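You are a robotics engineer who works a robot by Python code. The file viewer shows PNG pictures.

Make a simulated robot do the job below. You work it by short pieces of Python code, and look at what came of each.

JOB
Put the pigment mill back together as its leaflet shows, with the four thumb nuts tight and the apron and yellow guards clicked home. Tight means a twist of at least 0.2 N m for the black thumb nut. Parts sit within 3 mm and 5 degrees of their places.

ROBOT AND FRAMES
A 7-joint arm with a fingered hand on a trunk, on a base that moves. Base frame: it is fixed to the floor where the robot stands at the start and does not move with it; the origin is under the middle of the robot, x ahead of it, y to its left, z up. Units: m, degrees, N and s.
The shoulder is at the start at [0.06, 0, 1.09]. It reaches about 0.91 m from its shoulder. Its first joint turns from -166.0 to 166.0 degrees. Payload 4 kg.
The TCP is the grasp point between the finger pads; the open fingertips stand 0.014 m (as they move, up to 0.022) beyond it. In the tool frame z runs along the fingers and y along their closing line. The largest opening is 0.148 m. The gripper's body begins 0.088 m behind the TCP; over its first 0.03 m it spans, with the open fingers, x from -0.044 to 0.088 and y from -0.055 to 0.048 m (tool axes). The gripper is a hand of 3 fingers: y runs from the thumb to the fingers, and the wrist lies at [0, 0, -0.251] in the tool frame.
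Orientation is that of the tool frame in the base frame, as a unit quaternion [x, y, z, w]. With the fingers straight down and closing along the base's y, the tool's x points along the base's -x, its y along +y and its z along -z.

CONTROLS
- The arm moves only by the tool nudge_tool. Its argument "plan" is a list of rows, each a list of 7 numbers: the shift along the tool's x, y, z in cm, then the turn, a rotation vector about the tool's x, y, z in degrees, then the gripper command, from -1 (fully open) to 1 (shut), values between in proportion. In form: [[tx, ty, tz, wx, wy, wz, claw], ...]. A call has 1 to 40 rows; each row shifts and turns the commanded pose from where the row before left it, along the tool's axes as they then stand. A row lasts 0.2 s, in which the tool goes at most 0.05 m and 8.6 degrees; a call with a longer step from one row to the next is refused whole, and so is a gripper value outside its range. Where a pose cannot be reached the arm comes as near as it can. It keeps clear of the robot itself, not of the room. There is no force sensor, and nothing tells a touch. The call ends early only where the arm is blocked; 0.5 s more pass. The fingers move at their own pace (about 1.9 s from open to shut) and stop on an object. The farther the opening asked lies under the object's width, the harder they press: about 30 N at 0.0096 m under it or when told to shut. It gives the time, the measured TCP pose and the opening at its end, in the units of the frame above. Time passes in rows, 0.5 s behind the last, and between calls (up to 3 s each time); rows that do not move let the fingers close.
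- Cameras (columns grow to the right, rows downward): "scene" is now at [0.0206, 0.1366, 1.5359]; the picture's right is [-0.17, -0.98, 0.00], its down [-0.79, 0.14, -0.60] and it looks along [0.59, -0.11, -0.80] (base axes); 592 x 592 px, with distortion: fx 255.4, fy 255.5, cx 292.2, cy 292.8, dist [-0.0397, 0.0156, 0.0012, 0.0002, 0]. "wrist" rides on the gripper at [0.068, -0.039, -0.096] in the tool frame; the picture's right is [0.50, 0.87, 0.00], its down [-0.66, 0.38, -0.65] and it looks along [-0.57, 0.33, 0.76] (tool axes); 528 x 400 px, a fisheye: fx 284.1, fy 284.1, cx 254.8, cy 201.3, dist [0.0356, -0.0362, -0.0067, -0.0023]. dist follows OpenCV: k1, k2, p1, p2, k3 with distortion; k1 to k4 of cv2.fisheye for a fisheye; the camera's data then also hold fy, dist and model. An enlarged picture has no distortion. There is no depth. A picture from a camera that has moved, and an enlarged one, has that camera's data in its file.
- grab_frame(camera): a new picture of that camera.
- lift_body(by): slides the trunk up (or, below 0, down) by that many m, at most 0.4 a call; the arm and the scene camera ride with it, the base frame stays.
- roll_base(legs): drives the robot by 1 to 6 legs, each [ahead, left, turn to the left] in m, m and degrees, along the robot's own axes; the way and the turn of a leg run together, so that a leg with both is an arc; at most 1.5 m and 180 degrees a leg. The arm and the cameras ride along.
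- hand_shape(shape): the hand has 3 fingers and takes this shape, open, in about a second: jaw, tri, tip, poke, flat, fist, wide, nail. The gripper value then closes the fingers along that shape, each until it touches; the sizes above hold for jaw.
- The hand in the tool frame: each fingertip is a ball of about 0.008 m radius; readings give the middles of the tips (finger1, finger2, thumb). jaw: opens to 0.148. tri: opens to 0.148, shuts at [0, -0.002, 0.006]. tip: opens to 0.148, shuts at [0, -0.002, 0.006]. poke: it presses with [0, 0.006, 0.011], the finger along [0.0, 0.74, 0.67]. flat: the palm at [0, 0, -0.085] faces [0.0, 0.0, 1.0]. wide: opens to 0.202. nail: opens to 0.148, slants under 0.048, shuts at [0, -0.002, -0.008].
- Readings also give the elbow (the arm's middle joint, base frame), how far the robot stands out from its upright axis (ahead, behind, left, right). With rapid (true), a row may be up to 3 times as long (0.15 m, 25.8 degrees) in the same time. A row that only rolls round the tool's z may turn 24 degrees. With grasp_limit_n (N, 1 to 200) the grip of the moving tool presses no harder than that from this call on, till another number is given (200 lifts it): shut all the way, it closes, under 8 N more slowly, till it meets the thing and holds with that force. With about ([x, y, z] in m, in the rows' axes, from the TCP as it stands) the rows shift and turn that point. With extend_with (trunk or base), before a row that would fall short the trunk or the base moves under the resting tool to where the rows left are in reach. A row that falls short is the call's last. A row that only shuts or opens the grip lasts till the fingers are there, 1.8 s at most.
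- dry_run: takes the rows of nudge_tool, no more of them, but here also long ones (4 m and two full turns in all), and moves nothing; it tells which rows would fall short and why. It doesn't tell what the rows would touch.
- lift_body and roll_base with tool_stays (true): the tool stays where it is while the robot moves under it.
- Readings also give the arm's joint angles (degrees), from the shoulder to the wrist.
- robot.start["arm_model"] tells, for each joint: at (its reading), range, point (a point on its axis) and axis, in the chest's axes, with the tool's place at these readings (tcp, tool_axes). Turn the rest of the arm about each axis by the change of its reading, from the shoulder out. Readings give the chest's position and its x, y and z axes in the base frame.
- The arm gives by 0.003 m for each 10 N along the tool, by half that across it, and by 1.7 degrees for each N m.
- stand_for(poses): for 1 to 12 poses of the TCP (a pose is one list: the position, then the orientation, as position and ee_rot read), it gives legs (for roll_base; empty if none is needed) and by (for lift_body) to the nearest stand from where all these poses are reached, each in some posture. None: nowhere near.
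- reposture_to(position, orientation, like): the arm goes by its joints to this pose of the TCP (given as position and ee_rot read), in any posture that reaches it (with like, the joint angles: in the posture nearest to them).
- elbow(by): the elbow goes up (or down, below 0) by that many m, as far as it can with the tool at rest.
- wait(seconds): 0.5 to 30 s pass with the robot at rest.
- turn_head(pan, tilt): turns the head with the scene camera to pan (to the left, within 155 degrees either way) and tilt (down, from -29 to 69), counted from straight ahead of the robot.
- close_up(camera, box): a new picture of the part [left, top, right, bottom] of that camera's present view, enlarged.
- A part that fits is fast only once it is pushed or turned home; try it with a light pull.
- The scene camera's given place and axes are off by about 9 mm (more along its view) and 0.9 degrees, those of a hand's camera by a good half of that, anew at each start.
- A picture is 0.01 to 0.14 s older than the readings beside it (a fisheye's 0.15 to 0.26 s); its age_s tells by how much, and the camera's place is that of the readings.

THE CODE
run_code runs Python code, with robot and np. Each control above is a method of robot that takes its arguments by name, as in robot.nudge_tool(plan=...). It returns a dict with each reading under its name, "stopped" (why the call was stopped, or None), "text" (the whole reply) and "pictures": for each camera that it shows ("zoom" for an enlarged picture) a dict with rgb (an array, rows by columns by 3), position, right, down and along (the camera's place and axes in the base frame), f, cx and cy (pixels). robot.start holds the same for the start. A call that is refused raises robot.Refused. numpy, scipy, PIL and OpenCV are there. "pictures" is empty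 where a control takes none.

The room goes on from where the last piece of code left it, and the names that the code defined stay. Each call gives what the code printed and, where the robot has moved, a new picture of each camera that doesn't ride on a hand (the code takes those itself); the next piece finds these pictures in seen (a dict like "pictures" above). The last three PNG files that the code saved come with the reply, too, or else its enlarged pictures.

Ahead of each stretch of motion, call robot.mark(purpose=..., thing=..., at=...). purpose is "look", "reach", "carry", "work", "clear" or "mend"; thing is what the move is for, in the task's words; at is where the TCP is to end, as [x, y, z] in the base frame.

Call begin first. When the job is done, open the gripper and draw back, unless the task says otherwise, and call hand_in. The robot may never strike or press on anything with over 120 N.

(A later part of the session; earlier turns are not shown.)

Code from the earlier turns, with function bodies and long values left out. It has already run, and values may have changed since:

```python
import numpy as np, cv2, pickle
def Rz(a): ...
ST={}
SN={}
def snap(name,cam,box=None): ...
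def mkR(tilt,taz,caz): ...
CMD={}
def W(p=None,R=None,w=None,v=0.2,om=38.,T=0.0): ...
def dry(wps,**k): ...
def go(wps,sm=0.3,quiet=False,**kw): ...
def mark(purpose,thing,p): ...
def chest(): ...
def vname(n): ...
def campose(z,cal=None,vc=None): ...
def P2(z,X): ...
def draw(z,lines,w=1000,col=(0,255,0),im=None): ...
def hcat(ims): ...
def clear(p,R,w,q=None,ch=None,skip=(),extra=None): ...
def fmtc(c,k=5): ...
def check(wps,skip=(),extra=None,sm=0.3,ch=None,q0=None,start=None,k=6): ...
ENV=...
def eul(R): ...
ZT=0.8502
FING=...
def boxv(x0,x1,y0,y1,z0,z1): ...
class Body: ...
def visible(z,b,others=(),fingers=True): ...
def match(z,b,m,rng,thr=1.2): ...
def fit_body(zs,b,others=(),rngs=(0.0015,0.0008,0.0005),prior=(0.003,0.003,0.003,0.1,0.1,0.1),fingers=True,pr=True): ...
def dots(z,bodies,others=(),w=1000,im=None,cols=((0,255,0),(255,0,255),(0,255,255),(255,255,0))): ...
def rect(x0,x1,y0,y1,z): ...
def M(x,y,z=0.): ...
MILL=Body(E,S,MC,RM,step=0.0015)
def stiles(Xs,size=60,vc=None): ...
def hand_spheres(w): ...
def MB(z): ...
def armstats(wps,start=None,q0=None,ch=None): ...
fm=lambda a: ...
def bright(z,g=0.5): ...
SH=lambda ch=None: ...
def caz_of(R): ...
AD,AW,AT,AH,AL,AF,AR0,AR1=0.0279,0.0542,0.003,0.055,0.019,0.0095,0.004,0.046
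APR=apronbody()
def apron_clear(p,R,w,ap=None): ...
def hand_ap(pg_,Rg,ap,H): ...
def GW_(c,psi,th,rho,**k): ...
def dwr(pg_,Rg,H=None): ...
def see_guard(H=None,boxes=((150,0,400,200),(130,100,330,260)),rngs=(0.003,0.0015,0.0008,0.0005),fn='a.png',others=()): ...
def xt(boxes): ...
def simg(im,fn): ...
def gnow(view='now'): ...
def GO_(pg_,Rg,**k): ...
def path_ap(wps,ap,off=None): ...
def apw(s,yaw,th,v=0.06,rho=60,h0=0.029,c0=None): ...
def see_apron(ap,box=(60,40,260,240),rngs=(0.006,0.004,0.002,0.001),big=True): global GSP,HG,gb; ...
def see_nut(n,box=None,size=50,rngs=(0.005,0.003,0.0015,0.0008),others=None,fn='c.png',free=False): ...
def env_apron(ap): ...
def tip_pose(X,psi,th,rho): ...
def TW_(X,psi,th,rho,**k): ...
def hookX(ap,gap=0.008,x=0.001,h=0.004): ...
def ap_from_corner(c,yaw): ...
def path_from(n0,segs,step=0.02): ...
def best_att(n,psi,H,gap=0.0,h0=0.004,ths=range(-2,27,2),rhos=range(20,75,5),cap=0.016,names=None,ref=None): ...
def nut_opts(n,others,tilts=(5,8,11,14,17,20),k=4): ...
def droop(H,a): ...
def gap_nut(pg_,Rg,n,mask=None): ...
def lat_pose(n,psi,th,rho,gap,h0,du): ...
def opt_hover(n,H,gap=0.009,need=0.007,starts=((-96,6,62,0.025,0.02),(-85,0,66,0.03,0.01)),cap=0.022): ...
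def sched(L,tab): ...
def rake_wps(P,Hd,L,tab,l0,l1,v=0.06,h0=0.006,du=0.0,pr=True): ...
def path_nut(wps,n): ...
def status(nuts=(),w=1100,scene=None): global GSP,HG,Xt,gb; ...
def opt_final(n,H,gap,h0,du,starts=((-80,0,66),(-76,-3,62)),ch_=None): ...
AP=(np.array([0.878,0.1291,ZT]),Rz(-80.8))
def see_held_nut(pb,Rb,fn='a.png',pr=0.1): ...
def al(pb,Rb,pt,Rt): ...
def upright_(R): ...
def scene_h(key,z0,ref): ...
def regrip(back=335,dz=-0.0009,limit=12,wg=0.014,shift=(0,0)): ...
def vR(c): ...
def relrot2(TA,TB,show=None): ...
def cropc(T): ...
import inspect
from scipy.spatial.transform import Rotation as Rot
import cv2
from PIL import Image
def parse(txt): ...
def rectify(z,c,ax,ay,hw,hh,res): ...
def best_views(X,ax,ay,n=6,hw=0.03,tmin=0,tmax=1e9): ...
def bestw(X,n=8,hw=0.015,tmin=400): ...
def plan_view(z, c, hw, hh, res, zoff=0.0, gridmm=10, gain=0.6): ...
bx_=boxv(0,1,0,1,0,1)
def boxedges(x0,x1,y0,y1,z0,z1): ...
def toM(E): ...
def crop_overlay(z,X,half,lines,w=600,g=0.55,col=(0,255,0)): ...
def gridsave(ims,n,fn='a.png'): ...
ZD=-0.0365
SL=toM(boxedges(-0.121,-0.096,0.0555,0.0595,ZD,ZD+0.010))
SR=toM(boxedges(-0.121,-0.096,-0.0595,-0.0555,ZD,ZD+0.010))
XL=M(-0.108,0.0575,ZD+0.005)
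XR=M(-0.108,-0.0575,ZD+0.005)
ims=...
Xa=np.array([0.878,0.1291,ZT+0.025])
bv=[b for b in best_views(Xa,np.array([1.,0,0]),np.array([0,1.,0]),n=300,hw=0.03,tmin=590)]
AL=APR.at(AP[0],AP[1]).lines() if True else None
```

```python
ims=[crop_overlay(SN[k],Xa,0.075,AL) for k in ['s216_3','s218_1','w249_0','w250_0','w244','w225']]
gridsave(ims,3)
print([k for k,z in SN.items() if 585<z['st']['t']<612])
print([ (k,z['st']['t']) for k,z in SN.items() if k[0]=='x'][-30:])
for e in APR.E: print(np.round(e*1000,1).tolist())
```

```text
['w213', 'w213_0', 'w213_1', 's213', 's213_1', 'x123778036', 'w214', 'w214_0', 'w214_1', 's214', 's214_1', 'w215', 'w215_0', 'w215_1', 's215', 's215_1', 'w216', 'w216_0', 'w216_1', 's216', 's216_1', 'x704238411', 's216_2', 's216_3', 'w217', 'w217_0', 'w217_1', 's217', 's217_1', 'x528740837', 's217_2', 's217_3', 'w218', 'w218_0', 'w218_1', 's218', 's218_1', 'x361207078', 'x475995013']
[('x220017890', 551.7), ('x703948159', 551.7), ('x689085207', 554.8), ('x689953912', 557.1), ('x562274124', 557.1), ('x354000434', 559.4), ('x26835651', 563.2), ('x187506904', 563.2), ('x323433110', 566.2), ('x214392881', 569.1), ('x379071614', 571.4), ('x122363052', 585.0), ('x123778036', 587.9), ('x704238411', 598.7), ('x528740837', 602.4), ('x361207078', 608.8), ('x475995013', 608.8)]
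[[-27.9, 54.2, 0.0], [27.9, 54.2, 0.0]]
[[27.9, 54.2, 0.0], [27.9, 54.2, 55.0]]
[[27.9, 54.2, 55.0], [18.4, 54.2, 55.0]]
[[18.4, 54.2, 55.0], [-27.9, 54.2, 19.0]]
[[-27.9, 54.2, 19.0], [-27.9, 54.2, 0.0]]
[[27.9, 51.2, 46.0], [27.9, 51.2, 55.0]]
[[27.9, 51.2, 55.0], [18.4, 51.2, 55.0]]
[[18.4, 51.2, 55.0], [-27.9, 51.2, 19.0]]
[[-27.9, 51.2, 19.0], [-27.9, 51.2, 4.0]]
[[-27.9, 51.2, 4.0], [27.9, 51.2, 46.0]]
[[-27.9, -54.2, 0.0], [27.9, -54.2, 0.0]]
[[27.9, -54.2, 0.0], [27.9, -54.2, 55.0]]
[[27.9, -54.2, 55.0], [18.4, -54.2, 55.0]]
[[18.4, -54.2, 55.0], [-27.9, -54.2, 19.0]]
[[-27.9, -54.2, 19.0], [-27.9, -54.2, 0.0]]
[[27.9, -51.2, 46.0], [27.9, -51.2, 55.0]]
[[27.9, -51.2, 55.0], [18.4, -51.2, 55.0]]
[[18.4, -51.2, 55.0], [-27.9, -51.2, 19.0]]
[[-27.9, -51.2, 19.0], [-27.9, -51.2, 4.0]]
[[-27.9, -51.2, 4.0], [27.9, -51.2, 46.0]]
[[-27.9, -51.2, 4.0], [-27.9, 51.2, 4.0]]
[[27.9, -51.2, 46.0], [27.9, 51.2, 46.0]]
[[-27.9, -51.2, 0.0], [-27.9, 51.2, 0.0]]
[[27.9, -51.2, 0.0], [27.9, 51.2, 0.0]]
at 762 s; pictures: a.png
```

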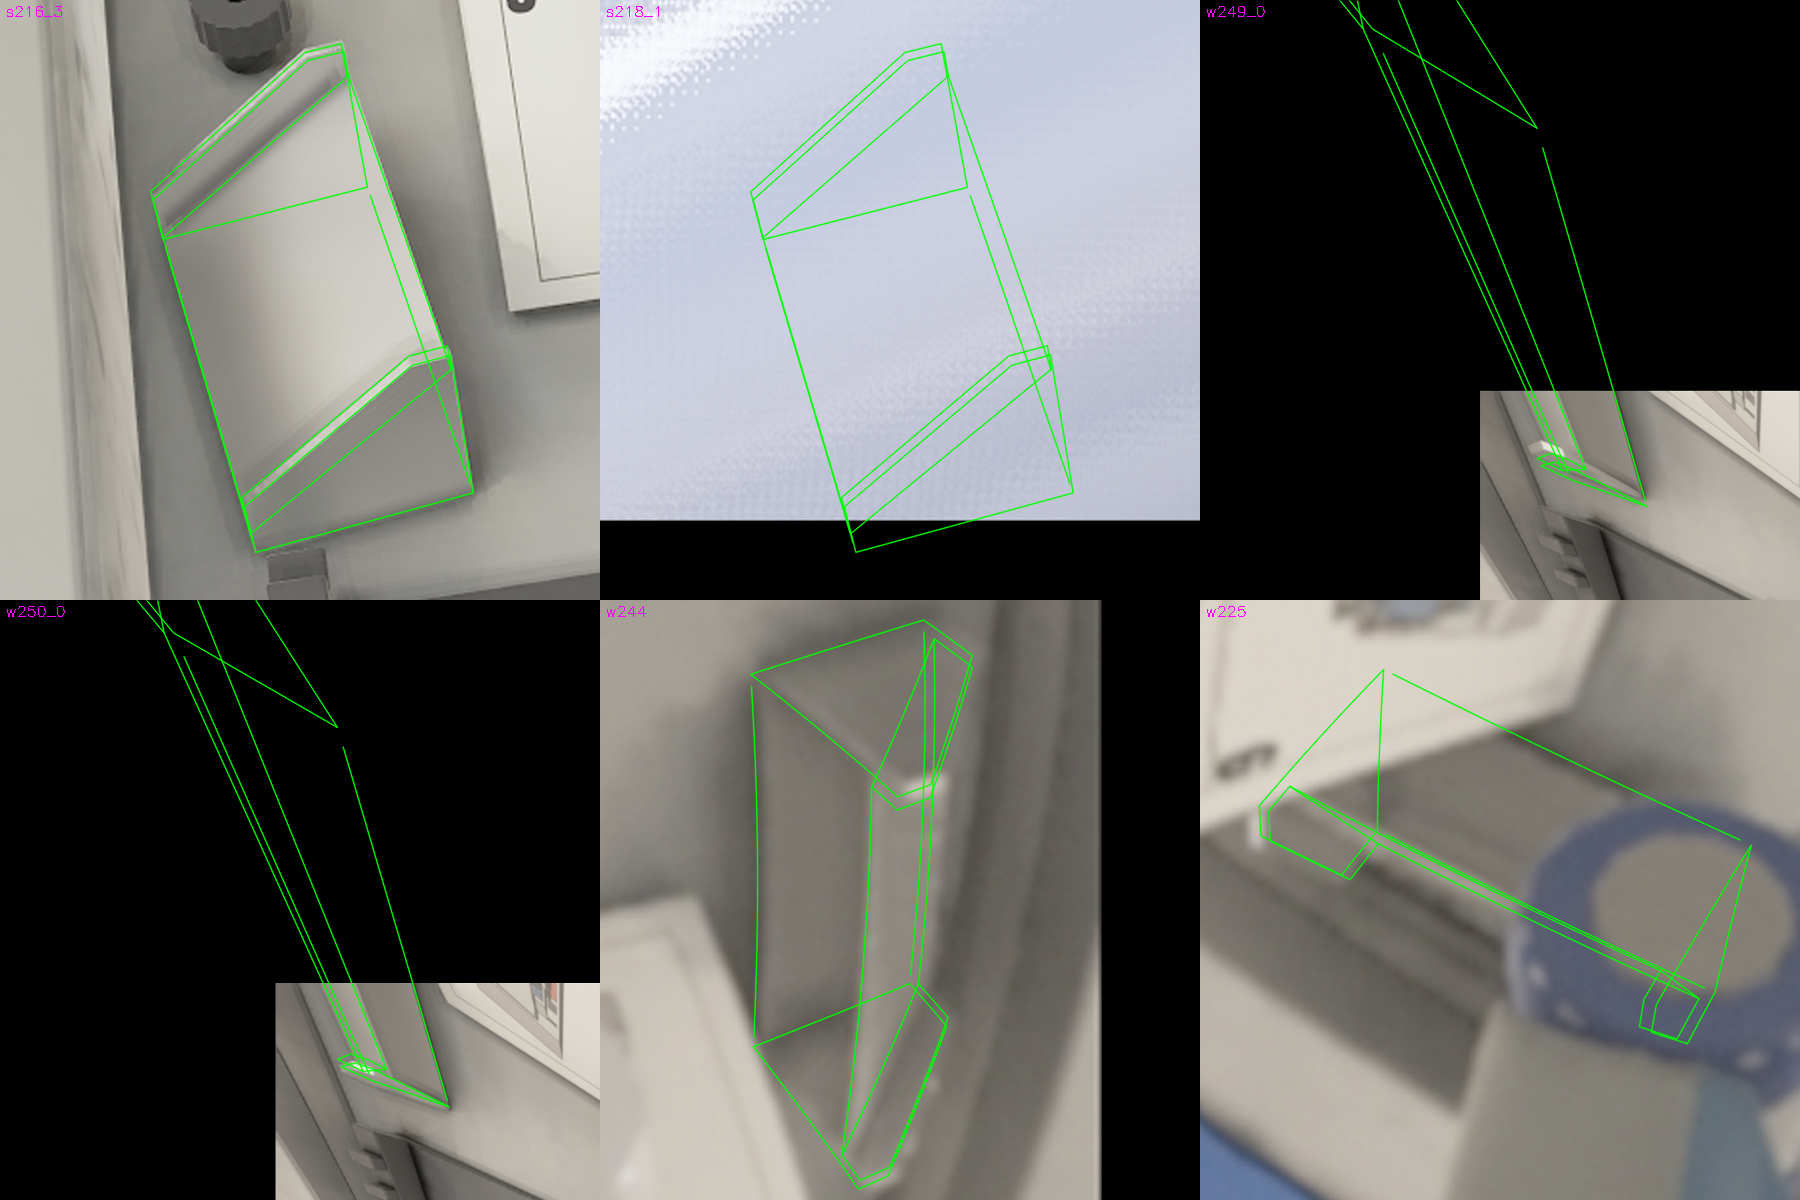

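```python
hs=hand_spheres(0.1254); print(type(hs), np.shape(hs) if not isinstance(hs,(tuple,dict)) else [np.shape(x) for x in hs])
np.set_printoptions(precision=4,suppress=True,linewidth=200)
for w_ in (0.148,0.1254):
    hs=hand_spheres(w_)
    for h in (hs if isinstance(hs,list) else [hs]):
        print(w_,h)
print(FING)
```

```text
<class 'tuple'> [(54, 4), (54,)]
0.148 (array([[ 0.0286,  0.0165, -0.092 ,  0.011 ],
       [ 0.0357,  0.0206, -0.0814,  0.011 ],
       [ 0.0429,  0.0247, -0.0708,  0.011 ],
       [ 0.05  ,  0.0289, -0.0601,  0.011 ],
       [ 0.0572,  0.033 , -0.0495,  0.011 ],
       [ 0.0572,  0.033 , -0.0495,  0.011 ],
       [ 0.0595,  0.0344, -0.042 ,  0.0109],
       [ 0.0619,  0.0357, -0.0345,  0.0107],
       [ 0.0643,  0.0371, -0.027 ,  0.0106],
       [ 0.0667,  0.0385, -0.0195,  0.0105],
       [ 0.0667,  0.0385, -0.0195,  0.0105],
       [ 0.0678,  0.0391, -0.0131,  0.0099],
       [ 0.0688,  0.0397, -0.0067,  0.0093],
       [ 0.0699,  0.0404, -0.0004,  0.0086],
       [ 0.071 ,  0.041 ,  0.006 ,  0.008 ],
       [-0.0286,  0.0165, -0.092 ,  0.011 ],
       [-0.0357,  0.0206, -0.0814,  0.011 ],
       [-0.0429,  0.0247, -0.0708,  0.011 ],
       [-0.05  ,  0.0289, -0.0601,  0.011 ],
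       [-0.0572,  0.033 , -0.0495,  0.011 ],
       [-0.0572,  0.033 , -0.0495,  0.011 ],
       [-0.0595,  0.0344, -0.042 ,  0.0109],
       [-0.0619,  0.0357, -0.0345,  0.0107],
       [-0.0643,  0.0371, -0.027 ,  0.0106],
       [-0.0667,  0.0385, -0.0195,  0.0105],
       [-0.0667,  0.0385, -0.0195,  0.0105],
       [-0.0678,  0.0391, -0.0131,  0.0099],
       [-0.0688,  0.0397, -0.0067,  0.0093],
       [-0.0699,  0.0404, -0.0004,  0.0086],
       [-0.071 ,  0.041 ,  0.006 ,  0.008 ],
       [ 0.    , -0.033 , -0.092 ,  0.011 ],
       [ 0.    , -0.0413, -0.0814,  0.011 ],
       [ 0.    , -0.0495, -0.0708,  0.011 ],
       [ 0.    , -0.0578, -0.0601,  0.011 ],
       [ 0.    , -0.066 , -0.0495,  0.011 ],
       [ 0.    , -0.066 , -0.0495,  0.011 ],
       [ 0.    , -0.0688, -0.042 ,  0.0109],
       [ 0.    , -0.0715, -0.0345,  0.0107],
       [ 0.    , -0.0742, -0.027 ,  0.0106],
       [ 0.    , -0.077 , -0.0195,  0.0105],
       [ 0.    , -0.077 , -0.0195,  0.0105],
       [ 0.    , -0.0782, -0.0131,  0.0099],
       [ 0.    , -0.0795, -0.0067,  0.0093],
       [ 0.    , -0.0807, -0.0004,  0.0086],
       [ 0.    , -0.082 ,  0.006 ,  0.008 ],
       [ 0.    ,  0.    , -0.112 ,  0.044 ],
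       [ 0.    ,  0.    , -0.135 ,  0.04  ],
       [ 0.    ,  0.    , -0.16  ,  0.033 ],
       [ 0.    ,  0.    , -0.19  ,  0.034 ],
       [ 0.    ,  0.    , -0.22  ,  0.035 ],
       [ 0.    ,  0.    , -0.251 ,  0.039 ],
       [ 0.0727, -0.042 , -0.103 ,  0.02  ],
       [ 0.0563, -0.0325, -0.13  ,  0.012 ],
       [ 0.0433, -0.025 , -0.155 ,  0.012 ]]), ['f1', 'f1', 'f1', 'f1', 'f1', 'f1', 'f1', 'f1', 'f1', 'f1', 'f1', 'f1', 'f1', 'f1', 'f1', 'f2', 'f2', 'f2', 'f2', 'f2', 'f2', 'f2', 'f2', 'f2', 'f2', 'f2', 'f2', 'f2', 'f2', 'f2', 'th', 'th', 'th', 'th', 'th', 'th', 'th', 'th', 'th', 'th', 'th', 'th', 'th', 'th', 'th', 'palm', 'palm', 'wrist', 'wrist', 'wrist', 'wrist', 'cam', 'cam', 'cam'])
0.1254 (array([[ 0.0286,  0.0165, -0.092 ,  0.011 ],
       [ 0.0353,  0.0204, -0.0811,  0.011 ],
       [ 0.042 ,  0.0242, -0.0702,  0.011 ],
       [ 0.0487,  0.0281, -0.0593,  0.011 ],
       [ 0.0553,  0.032 , -0.0483,  0.011 ],
       [ 0.0553,  0.032 , -0.0483,  0.011 ],
       [ 0.0565,  0.0326, -0.0409,  0.0109],
       [ 0.0578,  0.0333, -0.0335,  0.0107],
       [ 0.059 ,  0.034 , -0.026 ,  0.0106],
       [ 0.0602,  0.0347, -0.0186,  0.0105],
       [ 0.0602,  0.0347, -0.0186,  0.0105],
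       [ 0.0604,  0.0349, -0.0124,  0.0099],
       [ 0.0607,  0.035 , -0.0063,  0.0093],
       [ 0.061 ,  0.0352, -0.0001,  0.0086],
       [ 0.0612,  0.0353,  0.006 ,  0.008 ],
       [-0.0286,  0.0165, -0.092 ,  0.011 ],
       [-0.0353,  0.0204, -0.0811,  0.011 ],
       [-0.042 ,  0.0242, -0.0702,  0.011 ],
       [-0.0487,  0.0281, -0.0593,  0.011 ],
       [-0.0553,  0.032 , -0.0483,  0.011 ],
       [-0.0553,  0.032 , -0.0483,  0.011 ],
       [-0.0565,  0.0326, -0.0409,  0.0109],
       [-0.0578,  0.0333, -0.0335,  0.0107],
       [-0.059 ,  0.034 , -0.026 ,  0.0106],
       [-0.0602,  0.0347, -0.0186,  0.0105],
       [-0.0602,  0.0347, -0.0186,  0.0105],
       [-0.0604,  0.0349, -0.0124,  0.0099],
       [-0.0607,  0.035 , -0.0063,  0.0093],
       [-0.061 ,  0.0352, -0.0001,  0.0086],
       [-0.0612,  0.0353,  0.006 ,  0.008 ],
       [ 0.    , -0.033 , -0.092 ,  0.011 ],
       [ 0.    , -0.0407, -0.0811,  0.011 ],
       [ 0.    , -0.0485, -0.0702,  0.011 ],
       [ 0.    , -0.0562, -0.0593,  0.011 ],
       [ 0.    , -0.0639, -0.0483,  0.011 ],
       [ 0.    , -0.0639, -0.0483,  0.011 ],
       [ 0.    , -0.0653, -0.0409,  0.0109],
       [ 0.    , -0.0667, -0.0335,  0.0107],
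       [ 0.    , -0.0681, -0.026 ,  0.0106],
       [ 0.    , -0.0695, -0.0186,  0.0105],
       [ 0.    , -0.0695, -0.0186,  0.0105],
       [ 0.    , -0.0698, -0.0124,  0.0099],
       [ 0.    , -0.0701, -0.0063,  0.0093],
       [ 0.    , -0.0704, -0.0001,  0.0086],
       [ 0.    , -0.0707,  0.006 ,  0.008 ],
       [ 0.    ,  0.    , -0.112 ,  0.044 ],
       [ 0.    ,  0.    , -0.135 ,  0.04  ],
       [ 0.    ,  0.    , -0.16  ,  0.033 ],
       [ 0.    ,  0.    , -0.19  ,  0.034 ],
       [ 0.    ,  0.    , -0.22  ,  0.035 ],
       [ 0.    ,  0.    , -0.251 ,  0.039 ],
       [ 0.0727, -0.042 , -0.103 ,  0.02  ],
       [ 0.0563, -0.0325, -0.13  ,  0.012 ],
       [ 0.0433, -0.025 , -0.155 ,  0.012 ]]), ['f1', 'f1', 'f1', 'f1', 'f1', 'f1', 'f1', 'f1', 'f1', 'f1', 'f1', 'f1', 'f1', 'f1', 'f1', 'f2', 'f2', 'f2', 'f2', 'f2', 'f2', 'f2', 'f2', 'f2', 'f2', 'f2', 'f2', 'f2', 'f2', 'f2', 'th', 'th', 'th', 'th', 'th', 'th', 'th', 'th', 'th', 'th', 'th', 'th', 'th', 'th', 'th', 'palm', 'palm', 'wrist', 'wrist', 'wrist', 'wrist', 'cam', 'cam', 'cam'])
[[(0.033, -0.092, 0.011), (0.043, -0.04, 0.011), (0.025, -0.013, 0.0105), (0.008, 0.006, 0.008)], [(0.033, -0.092, 0.011), (0.05, -0.042, 0.011), (0.034, -0.013, 0.0105), (0.018, 0.006, 0.008)], [(0.033, -0.092, 0.011), (0.056, -0.044, 0.011), (0.041, -0.015, 0.0105), (0.028, 0.006, 0.008)], [(0.033, -0.092, 0.011), (0.066, -0.0495, 0.011), (0.077, -0.0195, 0.0105), (0.082, 0.006, 0.008)]]
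at 762 s; pictures: none, as the robot has not moved
```

```python
def pinchR(Ra,lam):
    s,c=np.sin(np.radians(lam)),np.cos(np.radians(lam))
    return Ra@np.array([[0,-c,s],[-1,0,0],[0,-s,-c]])
def pinch_pose(ap,lam,xp=0.003,zp=0.034,yt=0.0353):
    R=pinchR(ap[1],lam)
    return ap[0]+ap[1]@np.array([xp,0,zp])-R@np.array([0,yt,0.006]),R
print(list(ENV.keys()))
for lam in (25,30,35):
    pg,Rg=pinch_pose(AP,lam)
    print(lam,pg,'caz',caz_of(Rg), 'wrist',pg-0.251*Rg[:,2], np.linalg.norm(pg-0.251*Rg[:,2]-SH()))
    for w_ in (0.148,0.1254):
        print('  ',w_,fmtc(clear(pg,Rg,w_,skip=('apronH','apronL'))), apron_clear(pg,Rg,w_,AP))
print(caz_of(CMD['R']), ST['joint angles'])
```

```text
['table', 'counter', 'wallR', 'wallB', 'leaflet', 'leaffoot', 'mill', 'railL', 'railR', 'hopper', 'hoptab', 'tray', 'guard2', 'hopperlow', 'studR1', 'studL3', 'studL1', 'studR3', 'blkR1', 'blkR2', 'blkL3', 'rack1', 'rack-1', 'blkL2', 'blkR3', 'rib', 'gloves', 'cloth', 'notes', 'blkL1', 'rol_rear0', 'rol_rear1', 'rol_rear2', 'rol_mid0', 'rol_mid1', 'rol_mid2', 'rol_mid3', 'rol_front0', 'rol_front1', 'rol_front2', 'capL', 'pinL', 'capR', 'pinR', 'nutR1', 'rib2', 'nutR3', 'apronH', 'apronL', 'guard1', 'nutL1', 'nutL3']
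25 [0.8832 0.0971 0.9046] caz -143.17817922989684 wrist [0.8662 0.2018 1.132 ] 0.5813400480783794
Traceback (most recent call last):
  File "code467", line 12, in <module>
    print('  ',w_,fmtc(clear(pg,Rg,w_,skip=('apronH','apronL'))), apron_clear(pg,Rg,w_,AP))
                                                                  ~~~~~~~~~~~^^^^^^^^^^^^^
  File "code318", line 15, in apron_clear
    ap=AP if ap is None else ap; S,N=hand_spheres(w); d=sd_apron((p+S[:,:3]@R.T-ap[0])@ap[1])-S[:,3]; N=np.array(N)
                                                        ~~~~~~~~^^^^^^^^^^^^^^^^^^^^^^^^^^^^^
  File "code318", line 11, in sd_apron
    c=ext(poly_sd(xz,[(-AD,0),(AD,0),(AD,AH),(AD-AF,AH),(-AD,AL)]),np.abs(ay-(AW-AT/2))-AT/2)
          ~~~~~~~^^^^^^^^^^^^^^^^^^^^^^^^^^^^^^^^^^^^^^^^^^^^^^^^^
  File "code318", line 4, in poly_sd
    poly=np.array(poly); d=np.full(len(P2d),np.inf); ins=np.ones(len(P2d),bool)
ValueError: setting an array element with a sequence. The requested array has an inhomogeneous shape after 2 dimensions. The detected shape was (5, 2) + inhomogeneous part.
at 762 s; pictures: none, as the robot has not moved
```

```python
AL=0.019
import types
used={}
def names(co):
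    s=set(co.co_names)
    for c in co.co_consts:
        if isinstance(c,types.CodeType): s|=names(c)
    return s
mine=['AL','SL','SR','XL','XR','Xa','Mx','My','LB','Lc','Ly','Lz','Ln','ZD','A_','B__','X','bv','ims','ks_','hs','Rg','pg','A','Bq','a','b','d','ft','q','yaw','rs','rows','L_','P_','o','n','im','parse','rectify','toM','lam','h','e','k','z','dy','dz','nm','bx_','zt_','f','ka','kb','i','w_']
for nme,o_ in list(globals().items()):
    if isinstance(o_,types.FunctionType) and o_.__code__.co_filename.startswith('code') and int(o_.__code__.co_filename[4:])<452:
        for m_ in mine:
            if m_ in names(o_.__code__): used.setdefault(m_,[]).append(nme)
print(used)
for lam in (25,30,35):
    pg,Rg=pinch_pose(AP,lam)
    print(lam,pg,'caz',caz_of(Rg), 'wrist',pg-0.251*Rg[:,2], np.linalg.norm(pg-0.251*Rg[:,2]-SH()))
    for w_ in (0.148,0.1254):
        print('  ',w_,fmtc(clear(pg,Rg,w_,skip=('apronH','apronL'))), apron_clear(pg,Rg,w_,AP))
print(caz_of(CMD['R']), ST['joint angles'])
```

```text
{'L_': ['bgrasp'], 'rs': ['contacts'], 'pg': ['pathN'], 'AL': ['apronbody', 'sd_apron'], 'SL': ['rim_grasp']}
25 [0.8832 0.0971 0.9046] caz -143.17817922989684 wrist [0.8662 0.2018 1.132 ] 0.5813400480783794
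   0.148 rack1 9(f1), leaflet 19(th), counter 22(f2), table 24(f1), rib2 50(th) {'th': np.float64(77.6), 'f1': np.float64(6.7), 'f2': np.float64(6.7), 'cam': np.float64(92.0)}
   0.1254 rack1 18(f1), leaflet 18(th), table 26(f1), counter 26(f2), rib2 56(th) {'th': np.float64(69.4), 'f1': np.float64(-1.9), 'f2': np.float64(-1.9), 'cam': np.float64(92.0)}
30 [0.8829 0.0989 0.907 ] caz -144.2342765268054 wrist [0.8628 0.2228 1.1244] 0.5872983774211574
   0.148 rack1 9(f1), counter 20(f2), table 23(f1), leaflet 24(th), rib2 53(th) {'th': np.float64(78.5), 'f1': np.float64(6.6), 'f2': np.float64(6.6), 'cam': np.float64(93.6)}
   0.1254 rack1 17(f1), leaflet 23(th), counter 23(f2), table 26(f1), leaffoot 57(f2) {'th': np.float64(69.9), 'f1': np.float64(-1.9), 'f2': np.float64(-1.9), 'cam': np.float64(93.6)}
35 [0.8826 0.101  0.9094] caz -145.4881203545291 wrist [0.8595 0.2431 1.115 ] 0.5937216249049464
   0.148 rack1 9(f1), counter 17(f2), table 23(f1), leaflet 29(th), rib2 56(th) {'th': np.float64(79.6), 'f1': np.float64(6.5), 'f2': np.float64(6.5), 'cam': np.float64(95.1)}
   0.1254 rack1 17(f1), counter 21(f2), table 26(f1), leaflet 27(th), leaffoot 57(f2) {'th': np.float64(70.5), 'f1': np.float64(-1.9), 'f2': np.float64(-1.9), 'cam': np.float64(95.1)}
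-33.0492225667652 [134.4, 14.0, 126.7, 135.4, -13.6, 53.8, 154.5]
at 762 s; pictures: none, as the robot has not moved
```

```python
Rt=mkR(30,0,-90); print(Rt[:,2], caz_of(Rt))
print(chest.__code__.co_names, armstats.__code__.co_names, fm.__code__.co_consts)
lam=30
pg,Rg=pinch_pose(AP,lam)
def tilt_of(R): return np.degrees(np.arccos(-R[2,2])), np.degrees(np.arctan2(R[1,2],R[0,2]))
print(tilt_of(Rg), caz_of(Rg), np.degrees(Rot.from_matrix(mkR(*tilt_of(Rg),caz_of(Rg))@Rg.T).magnitude()))
```

```text
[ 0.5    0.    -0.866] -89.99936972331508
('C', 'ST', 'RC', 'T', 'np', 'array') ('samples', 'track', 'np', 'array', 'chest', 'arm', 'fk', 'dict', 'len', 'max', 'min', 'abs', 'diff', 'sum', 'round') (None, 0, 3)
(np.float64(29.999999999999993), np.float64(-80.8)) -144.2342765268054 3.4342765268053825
at 762 s; pictures: none, as the robot has not moved
```

```python
def tR(tilt,taz,c):
    """tool tilted by tilt toward azimuth taz, from the vertical tool with camera azimuth c"""
    ax=np.array([np.sin(np.radians(taz)),-np.cos(np.radians(taz)),0])
    return Rot.from_rotvec(np.radians(tilt)*ax).as_matrix()@vR(c)
Rt=tR(30,-80.8,-80.8-60.17); print(Rt[:,2], np.degrees(Rot.from_matrix(Rt@Rg.T).magnitude()))
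for c in (-140,-140.8,-141,-141.2): print(c,np.degrees(Rot.from_matrix(tR(30,-80.8,c)@Rg.T).magnitude()))
p0=CMD['p'].copy()
c0=caz_of(CMD['R'])
for name,cs in (('ccw',[c0+20,c0+110,c0+200,219]),('cw',[c0-10,c0-50,c0-90,-141])):
    wps=[W(p0+[0,0,0.035],vR(cs[0]),w=0.05),W(np.array([0.68,-0.04,1.07]),tR(8,-80,cs[1]),w=0.10),W(np.array([0.80,0.08,1.04]),tR(22,-80,cs[2]),w=0.148),W(pg+[0,0.01,0.06],Rg,w=0.148),W(pg,Rg,w=0.148)]
    a=armstats(wps); print(name,a if not isinstance(a,dict) else {k:np.round(v,1) if not isinstance(v,(list,dict)) else '' for k,v in a.items() if np.size(v)<20})
```

```text
[ 0.0799 -0.4936 -0.866 ] 0.16999999999999646
-140 0.7999999999999949
-140.8 8.440706818299139e-15
-141 0.19999999999999524
-141.2 0.3999999999999833
ccw {'n': np.int64(37), 'err': np.float64(0.0), 'elv': np.float64(-0.1), 'elz': np.float64(1.2), 'q2': np.float64(-57.6), 'q4': np.float64(135.3), 'rate': np.float64(16.4), 'travel': np.float64(605.5), 'qend': array([135., -58., 147.,  68.,  -2.,  67., -74.]), 'el': array([0.6, 0.2, 1.2])}
cw {'n': np.int64(19), 'err': np.float64(0.4), 'elv': np.float64(-0.1), 'elz': np.float64(1.1), 'q2': np.float64(-84.0), 'q4': np.float64(135.3), 'rate': np.float64(74.7), 'travel': np.float64(570.8), 'qend': array([113., -84.,  68.,  81.,  75.,  87., 172.]), 'el': array([0.5, 0.2, 1.1])}
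at 762 s; pictures: none, as the robot has not moved
```

```python
ppre=pg+np.array([0,0.004,0.045])
wps=[W(p0+[0,0,0.03],vR(c0+12),w=0.05,v=0.12,om=100),W(np.array([0.66,-0.05,1.065]),tR(6,-80,c0+95),w=0.09,v=0.25,om=100),W(np.array([0.79,0.075,1.04]),tR(20,-80.8,c0+190),w=0.148,v=0.25,om=100),W(ppre+[-0.004,0.004,0.025],tR(29,-80.8,214),w=0.148,v=0.2,om=90),W(ppre,Rg,w=0.148,v=0.1),W(T=0.3)]
print(check(wps,skip=('nutL3','studL3')))
print(fm(armstats(wps)))
r_=dry(wps); print(r_ if isinstance(r_,str) else (r_['text'] if isinstance(r_,dict) else r_))
```

```text
18 rows; ik err 0.0 mm q end [135. -54. 147.  66.  -3.  72. -75.] | capL 9(th@0), apronH 19(f1@17), rol_front0 24(f1@0), blkL3 25(th@0), rol_front1 26(th@0), rack1 29(f1@17)
[134.8972 -54.1441 147.      66.0097  -3.0444  72.3222 -75.4331]
{'n': 18.0, 'err': 0.0, 'elv': -0.133, 'elz': 1.263, 'q2': -54.144, 'q4': 135.274, 'rate': 29.006, 'travel': 581.956, 'qend': array([135., -54., 147.,  66.,  -3.,  72., -75.]), 'el': array([0.56, 0.14, 1.26])}
18 rows: every row is in reach
fingertips at the last pose, as now bent (base frame): [[0.82, 0.278, 0.939], [0.864, 0.295, 0.939], [0.855, 0.254, 0.959]]
None
at 762 s; pictures: scene
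```

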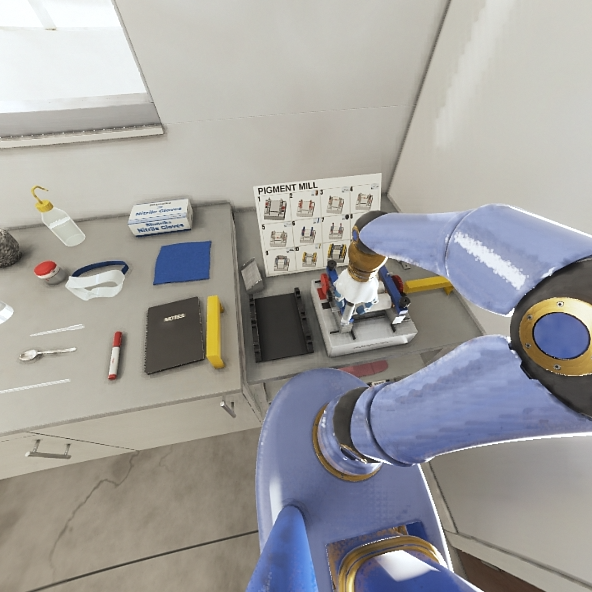

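```python
mark('reach','apron',pg)
go(wps,rapid=True)
print(ST['joint angles'],ST['elbow'],ST['width'],ST['fingertips'])
zf=snap('now','wrist')
px=P2(zf,AP[0]+AP[1]@np.array([[0,0.054,0.025],[0,-0.054,0.025],[0,0,0.025]]).T.T if False else np.array([AP[0]+AP[1]@np.array(q_) for q_ in [[0,0.054,0.025],[0,-0.054,0.025],[0,0,0.025]]]))
print(px)
Image.fromarray(zf['rgb']).resize((1056,800)).save('a.png')
```

```text
err mm [ 0.2026  1.7182 -1.1462] deg [ 0.3094 -0.1289  0.2009]
t 765.6 stopped None p [0.8831 0.1046 0.9509] z [ 0.0836 -0.4886 -0.8685] y [-0.1403  0.8571 -0.4957] w 0.147 jaw
  q [125.5, -61.8, 124.2, 66.1, 18.2, 73.6, -87.7] elbow [0.5447 0.1823 1.2298] tips [[0.0706, 0.0412, 0.0064], [-0.0703, 0.0408, 0.0043], [-0.0001, -0.0823, 0.0056]]
[125.5, -61.8, 124.2, 66.1, 18.2, 73.6, -87.7] [0.4974, 0.2872, 1.2298] 0.147 [[0.0706, 0.0412, 0.0064], [-0.0703, 0.0408, 0.0043], [-0.0001, -0.0823, 0.0056]]
[[289.9374 228.5854]
 [393.364  110.709 ]
 [337.2063 176.3701]]
at 766 s; pictures: scene, a.png
```

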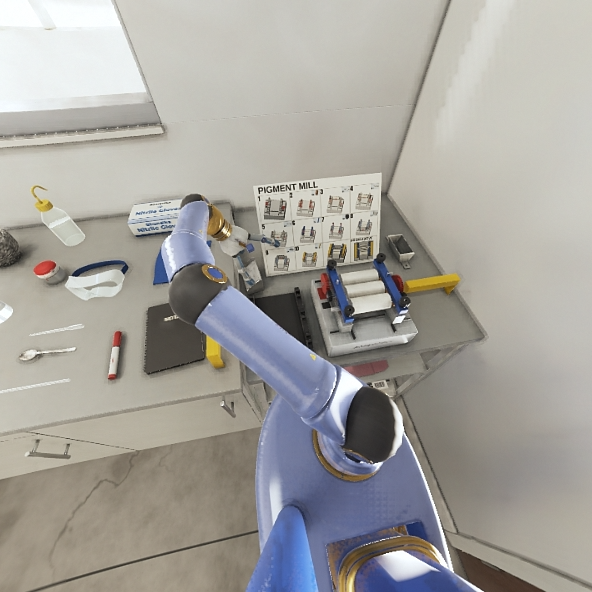

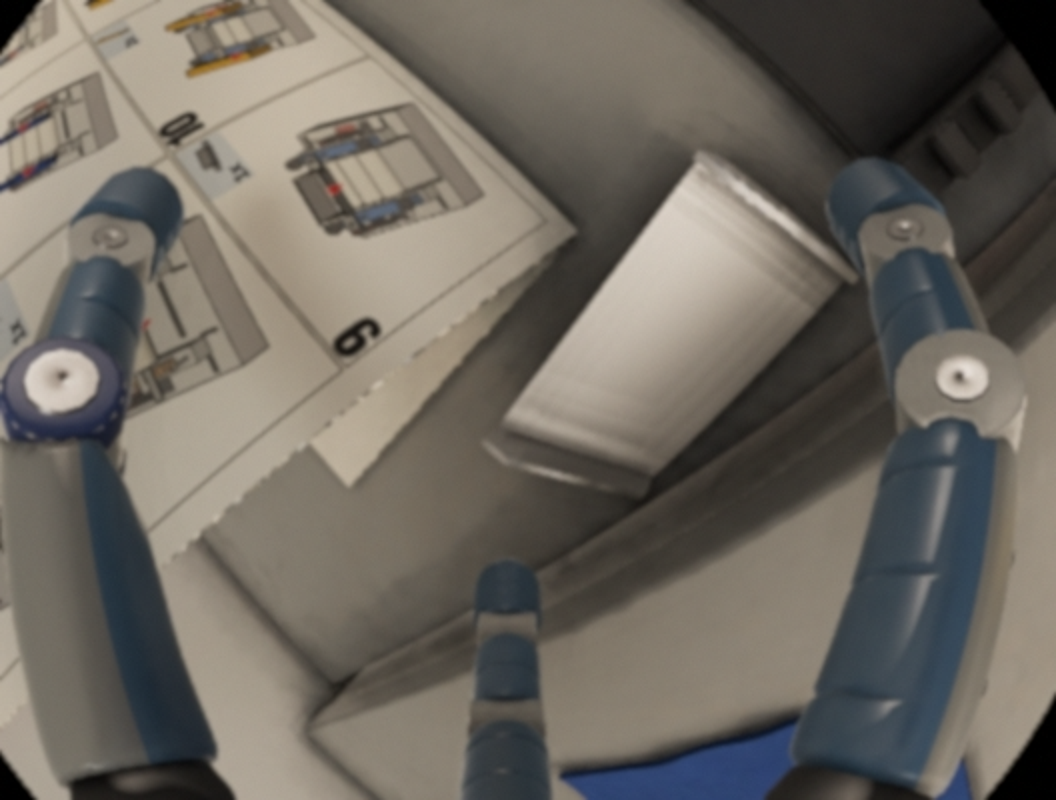

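```python
ZA=xt([(228,62,438,262),(228,190,338,270),(335,62,445,162)])
b=APR.at(AP[0],AP[1])
res=fit_body(ZA[:1],b,prior=(0.003,0.003,0.003,0.02,0.02,0.05))
print(b.p,eul(b.R), type(res))
SM8=stiles([M(-0.1,0.07,-0.02),M(-0.1,-0.07,-0.02),M(0.08,0.09,0),M(0.08,-0.09,0),np.array([0.92,-0.435,0.87]),np.array([0.7105,-0.4365,0.9])],size=56)
ims=[np.array(dots(z_,[b],w=900)) for z_ in ZA[1:]]
print([i_.shape for i_ in ims])
simg(hcat([dots(bright(ZA[0]),[b],w=900),dots(bright(ZA[1]),[b],w=900)]),'a.png')
```

```text
fit: n [227] moved mm [-0.14 -0.1   1.2 ] deg [ 0.64 -0.02  0.1 ] sd [0.11 0.07 0.18] [0.12 0.12 0.07] cost 0.18
[0.878  0.1291 0.8502] [  0.    0.  -80.8] <class 'Body'>
[(900, 900, 3), (900, 900, 3)]
at 766 s; pictures: a.png
```

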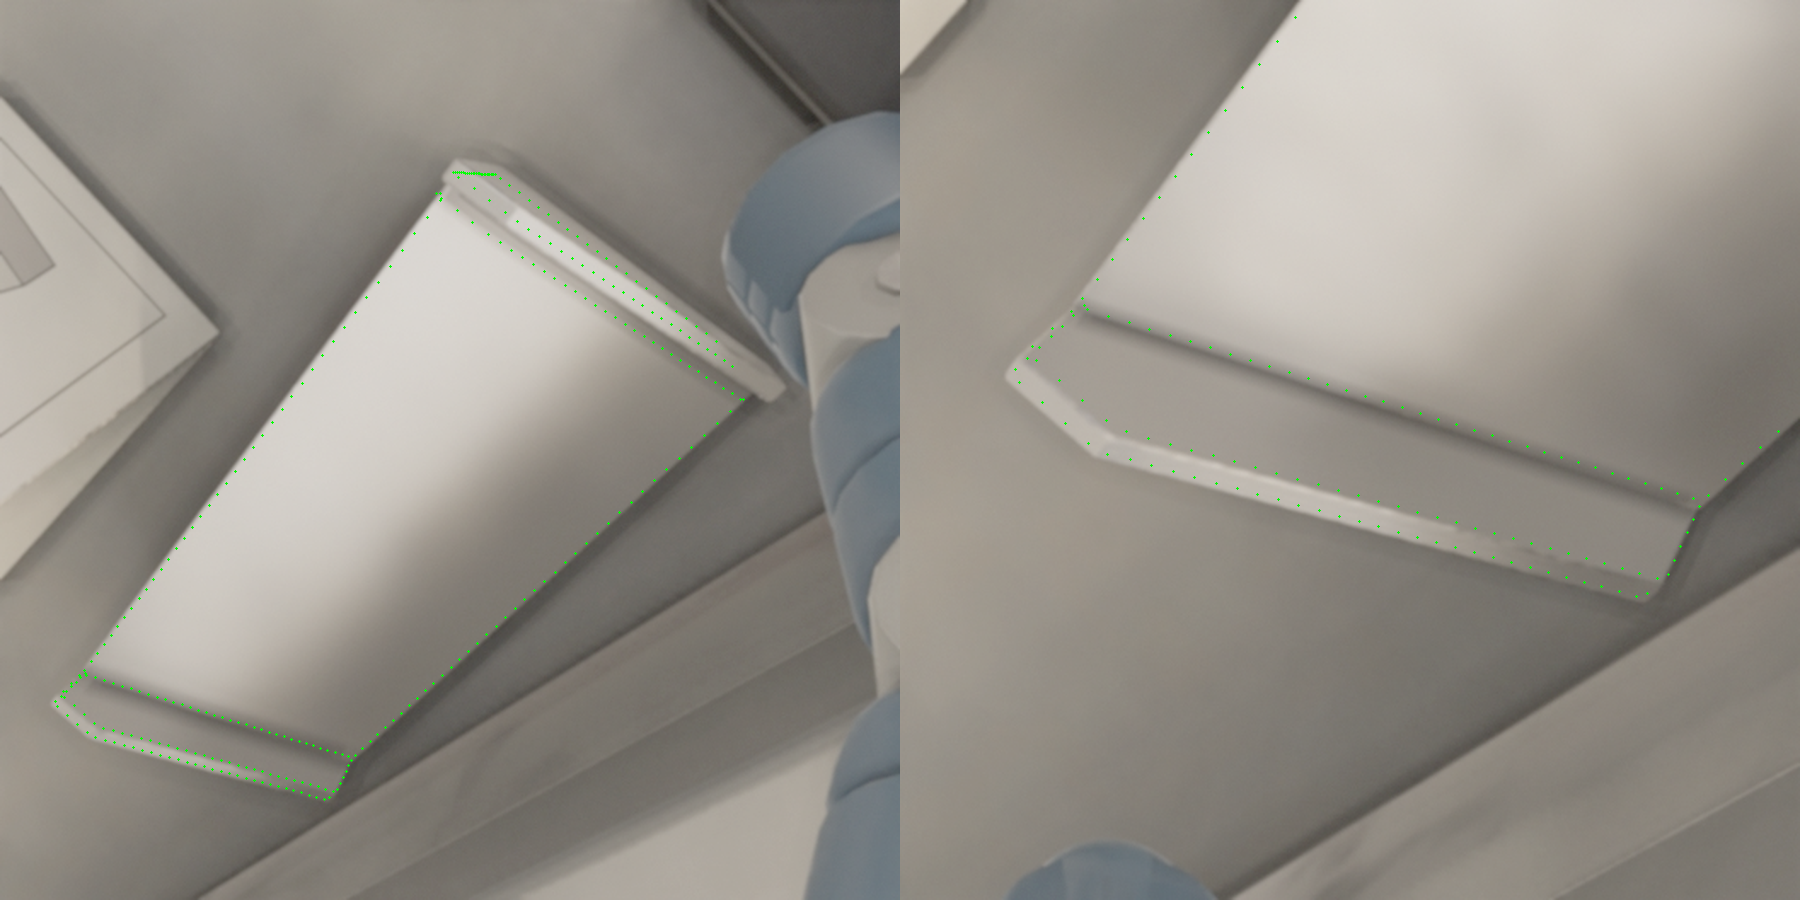

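```python
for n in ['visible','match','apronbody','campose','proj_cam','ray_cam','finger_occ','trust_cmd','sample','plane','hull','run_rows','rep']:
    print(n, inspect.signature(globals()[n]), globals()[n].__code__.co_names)
print(AD,AW,AH,AF,AL,AT)
m_=visible(ZA[0],b,[]); print(type(m_),np.shape(m_), m_.dtype, m_.sum())
import dis
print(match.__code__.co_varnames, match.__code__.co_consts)
```

```text
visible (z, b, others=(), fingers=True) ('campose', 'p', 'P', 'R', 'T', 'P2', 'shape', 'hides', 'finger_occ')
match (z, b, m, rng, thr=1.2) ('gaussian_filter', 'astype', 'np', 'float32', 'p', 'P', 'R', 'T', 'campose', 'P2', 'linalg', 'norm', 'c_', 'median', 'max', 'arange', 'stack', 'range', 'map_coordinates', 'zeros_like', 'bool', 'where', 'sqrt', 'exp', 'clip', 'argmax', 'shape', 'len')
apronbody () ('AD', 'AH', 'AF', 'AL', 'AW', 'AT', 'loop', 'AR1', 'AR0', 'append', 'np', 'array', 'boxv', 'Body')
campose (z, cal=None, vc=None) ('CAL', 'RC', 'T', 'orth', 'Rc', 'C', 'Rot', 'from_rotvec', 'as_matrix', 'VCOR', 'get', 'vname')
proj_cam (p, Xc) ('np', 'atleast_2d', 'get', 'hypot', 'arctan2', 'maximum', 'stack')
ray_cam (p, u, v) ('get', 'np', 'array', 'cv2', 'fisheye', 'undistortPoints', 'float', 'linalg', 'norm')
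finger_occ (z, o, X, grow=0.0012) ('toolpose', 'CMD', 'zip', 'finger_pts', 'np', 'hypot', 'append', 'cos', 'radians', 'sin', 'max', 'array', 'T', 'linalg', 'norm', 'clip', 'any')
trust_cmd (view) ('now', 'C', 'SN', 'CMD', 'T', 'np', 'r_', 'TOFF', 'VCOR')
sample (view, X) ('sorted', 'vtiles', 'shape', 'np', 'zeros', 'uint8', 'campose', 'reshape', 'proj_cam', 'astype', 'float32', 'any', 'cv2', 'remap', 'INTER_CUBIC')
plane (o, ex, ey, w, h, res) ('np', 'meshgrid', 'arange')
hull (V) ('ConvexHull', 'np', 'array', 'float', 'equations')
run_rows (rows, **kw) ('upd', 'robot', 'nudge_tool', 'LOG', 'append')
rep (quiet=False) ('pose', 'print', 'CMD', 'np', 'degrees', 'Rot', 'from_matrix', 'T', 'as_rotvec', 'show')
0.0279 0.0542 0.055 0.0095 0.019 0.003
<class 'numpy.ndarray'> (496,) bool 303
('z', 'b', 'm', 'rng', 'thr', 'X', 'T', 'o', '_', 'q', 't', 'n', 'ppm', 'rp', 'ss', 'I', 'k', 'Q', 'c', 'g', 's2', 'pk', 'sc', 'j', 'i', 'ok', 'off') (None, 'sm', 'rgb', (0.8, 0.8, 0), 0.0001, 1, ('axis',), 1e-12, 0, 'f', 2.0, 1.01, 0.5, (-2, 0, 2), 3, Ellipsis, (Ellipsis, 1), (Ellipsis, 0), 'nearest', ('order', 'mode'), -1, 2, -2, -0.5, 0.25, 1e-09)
at 766 s; pictures: none, as the robot has not moved
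```

```python
from scipy.optimize import least_squares
from scipy.ndimage import gaussian_filter, map_coordinates
def edge_search(z,X,Tn,rng,thr=1.0):
    if 'sm2' not in z: z['sm2']=gaussian_filter(z['rgb'].astype(np.float32),(1.0,1.0,0))
    q=P2(z,X); t=P2(z,X+1e-4*Tn)-q; t/=np.linalg.norm(t,axis=1,keepdims=True)+1e-12; n=np.c_[-t[:,1],t[:,0]]
    pos=campose(z)[0]; d=X-pos; d/=np.linalg.norm(d,axis=1,keepdims=True); s3=np.cross(d,Tn); s3/=np.linalg.norm(s3,axis=1,keepdims=True)+1e-12
    ppm=np.abs(np.sum((P2(z,X+1e-4*s3)-q)*n,1))/1e-4
    rp=max(2.0,rng*np.median(ppm)); ss=np.arange(-rp,rp+0.01,0.25)
    G=0
    for k in (-2,0,2):
        Q=q[:,None,:]+ss[None,:,None]*n[:,None,:]+k*t[:,None,:]
        I=np.stack([map_coordinates(z['sm2'][...,c],[Q[...,1],Q[...,0]],order=1,mode='nearest') for c in range(3)],-1)
        G=G+np.gradient(I,0.25,axis=1)/3
    g=np.linalg.norm(G,axis=2)/np.sqrt(3)
    pk=np.zeros_like(g,bool); pk[:,1:-1]=(g[:,1:-1]>=g[:,:-2])&(g[:,1:-1]>=g[:,2:])
    sc=np.where(pk,np.sqrt(g)*np.exp(-0.5*(ss/(0.7*rp))**2),0); j=sc.argmax(1); i=np.arange(len(j))
    ok=(sc[i,j]>0)&(g[i,j]>thr)
    return ok,q+ss[j][:,None]*n,n,ppm
def pfit(views,fn,x0,sig,rngs=(0.002,0.0012,0.0008,0.0006),voff=0.001,others=(),step=0.0012,thr=1.0,names=None,fingers=True):
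    x0=np.array(x0,float); sig=np.array(sig,float); x=x0.copy()
    groups=sorted({vname(z['name']) for z in views}); nv=len(groups); o=np.zeros((nv,3))
    E0,_=fn(x0); idx=[];fr=[]
    for i,e in enumerate(E0):
        n=max(2,int(np.linalg.norm(e[1]-e[0])/step)); f=np.linspace(0.12,0.88,n); idx+= [i]*n; fr+=list(f)
    idx=np.array(idx); fr=np.array(fr)[:,None]
    def pts(x):
        E,S=fn(x); E=np.array(E); T=E[idx,1]-E[idx,0]
        return E[idx,0]+fr*T,T/np.linalg.norm(T,axis=1,keepdims=True),E,S
    for rng in rngs:
        X,Tn,E,S=pts(x); obs=[]
        for z in views:
            g=groups.index(vname(z['name']))
            bb=Body([e+o[g] for e in E],[s+o[g] for s in S]); bb.P=X+o[g]; bb.T=Tn
            m=visible(z,bb,others,fingers); ii=np.where(m)[0]
            if len(ii)<3: continue
            ok,q,n,ppm=edge_search(z,X[ii]+o[g],Tn[ii],rng,thr)
            obs.append((z,g,ii[ok],q[ok],n[ok],ppm[ok]))
        def f(y):
            X=pts(y[:len(x)])[0]; oo=y[len(x):].reshape(nv,3)
            r=[np.sum((P2(z,X[ii]+oo[g])-q)*n,1)/ppm/0.0003*0.5 for z,g,ii,q,n,ppm in obs if len(ii)]
            return np.concatenate(r+[(y[:len(x)]-x0)/sig,oo.ravel()/voff])
        s=least_squares(f,np.r_[x,o.ravel()],loss='soft_l1',f_scale=0.6,x_scale=np.r_[np.minimum(sig,1),np.full(nv*3,voff)])
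        x=s.x[:len(x)]; o=s.x[len(x):].reshape(nv,3)
    sd=np.sqrt(np.diag(np.linalg.inv(s.jac.T@s.jac)))[:len(x)]
    print('n',[len(ob[2]) for ob in obs],'med res mm %.2f'%(np.median(np.abs(s.fun))*0.6))
    print(' '.join('%s=%.4f(%.4f)'%(names[i] if names else i,x[i],sd[i]) for i in range(len(x)) if sig[i]>1e-5))
    print({g:np.round(oo*1000,1).tolist() for g,oo in zip(groups,o)})
    return x,dict(zip(groups,o))
def apron_geo(ad,aw,ah,af,al_,at,r0,r1):
    E=[];S=[]
    for s in (1,-1):
        yo=s*aw; yi=s*(aw-at)
        L=[(-ad,0),(ad,0),(ad,ah),(ad-af,ah),(-ad,al_)]
        for i in range(5): E.append([[L[i][0],yo,L[i][1]],[L[(i+1)%5][0],yo,L[(i+1)%5][1]]])
        Li=[(ad,r1),(ad,ah),(ad-af,ah),(-ad,al_),(-ad,r0)]
        for i in range(5): E.append([[Li[i][0],yi,Li[i][1]],[Li[(i+1)%5][0],yi,Li[(i+1)%5][1]]])
        S.append([[x_,y_,z_] for x_,z_ in L for y_ in (yo,yi)])
    yi=aw-at
    E+=[[[-ad,-yi,r0],[-ad,yi,r0]],[[ad,-yi,r1],[ad,yi,r1]],[[-ad,-yi,0],[-ad,yi,0]],[[ad,-yi,0],[ad,yi,0]]]
    S.append([[x_,y_,z_] for x_,z_ in [(-ad,r0),(ad,r1),(ad,r1-0.003),(-ad,max(r0-0.003,0))] for y_ in (yi,-yi)])
    S.append(boxv(-ad,ad,-yi,yi,0,0.0025))
    return np.array(E,float),[np.array(s,float) for s in S]
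def apfn(x):
    E,S=apron_geo(*x[3:]); R=Rz(x[2]); p=np.array([x[0],x[1],ZT])
    return p+E@R.T,[p+s@R.T for s in S]
vs=[ZA[0],ZA[1],ZA[2],SN['s216_3'],SN['w250_0']]
xa,oa=pfit(vs,apfn,[0.878,0.1291,-80.8,0.0279,0.0542,0.056,0.0095,0.019,0.003,0.004,0.0465],[0.003,0.003,2,0.002,0.002,0.003,0.003,0.003,0.001,0.003,0.003],names='u v yaw ad aw ah af al at r0 r1'.split())
E_=apfn(xa)[0]
gridsave([crop_overlay(z_,np.array([xa[0],xa[1],ZT+0.025])+d_,h_,E_+oa[vname(z_['name'])],w=800) for z_,d_,h_ in [(ZA[0],0,0.075),(ZA[1],np.array([0.054,0.009,0.005]),0.04),(ZA[2],np.array([-0.054,-0.009,0.005]),0.04),(SN['s216_3'],0,0.07)]],2)
```

```text
n [450, 225, 185, 509, 201] med res mm 0.11
u=0.8781(0.0006) v=0.1288(0.0005) yaw=-80.8857(0.0524) ad=0.0282(0.0001) aw=0.0536(0.0001) ah=0.0544(0.0003) af=0.0098(0.0003) al=0.0181(0.0003) at=0.0024(0.0001) r0=0.0034(0.0003) r1=0.0443(0.0003)
{'s216': [0.3, 0.1, -0.6], 'w250': [-0.6, -0.9, 3.2], 'x297410809': [0.5, 0.2, 1.4], 'x566027519': [-0.3, -0.1, 2.3], 'x698344879': [0.1, 0.4, -0.3]}
at 766 s; pictures: a.png
```

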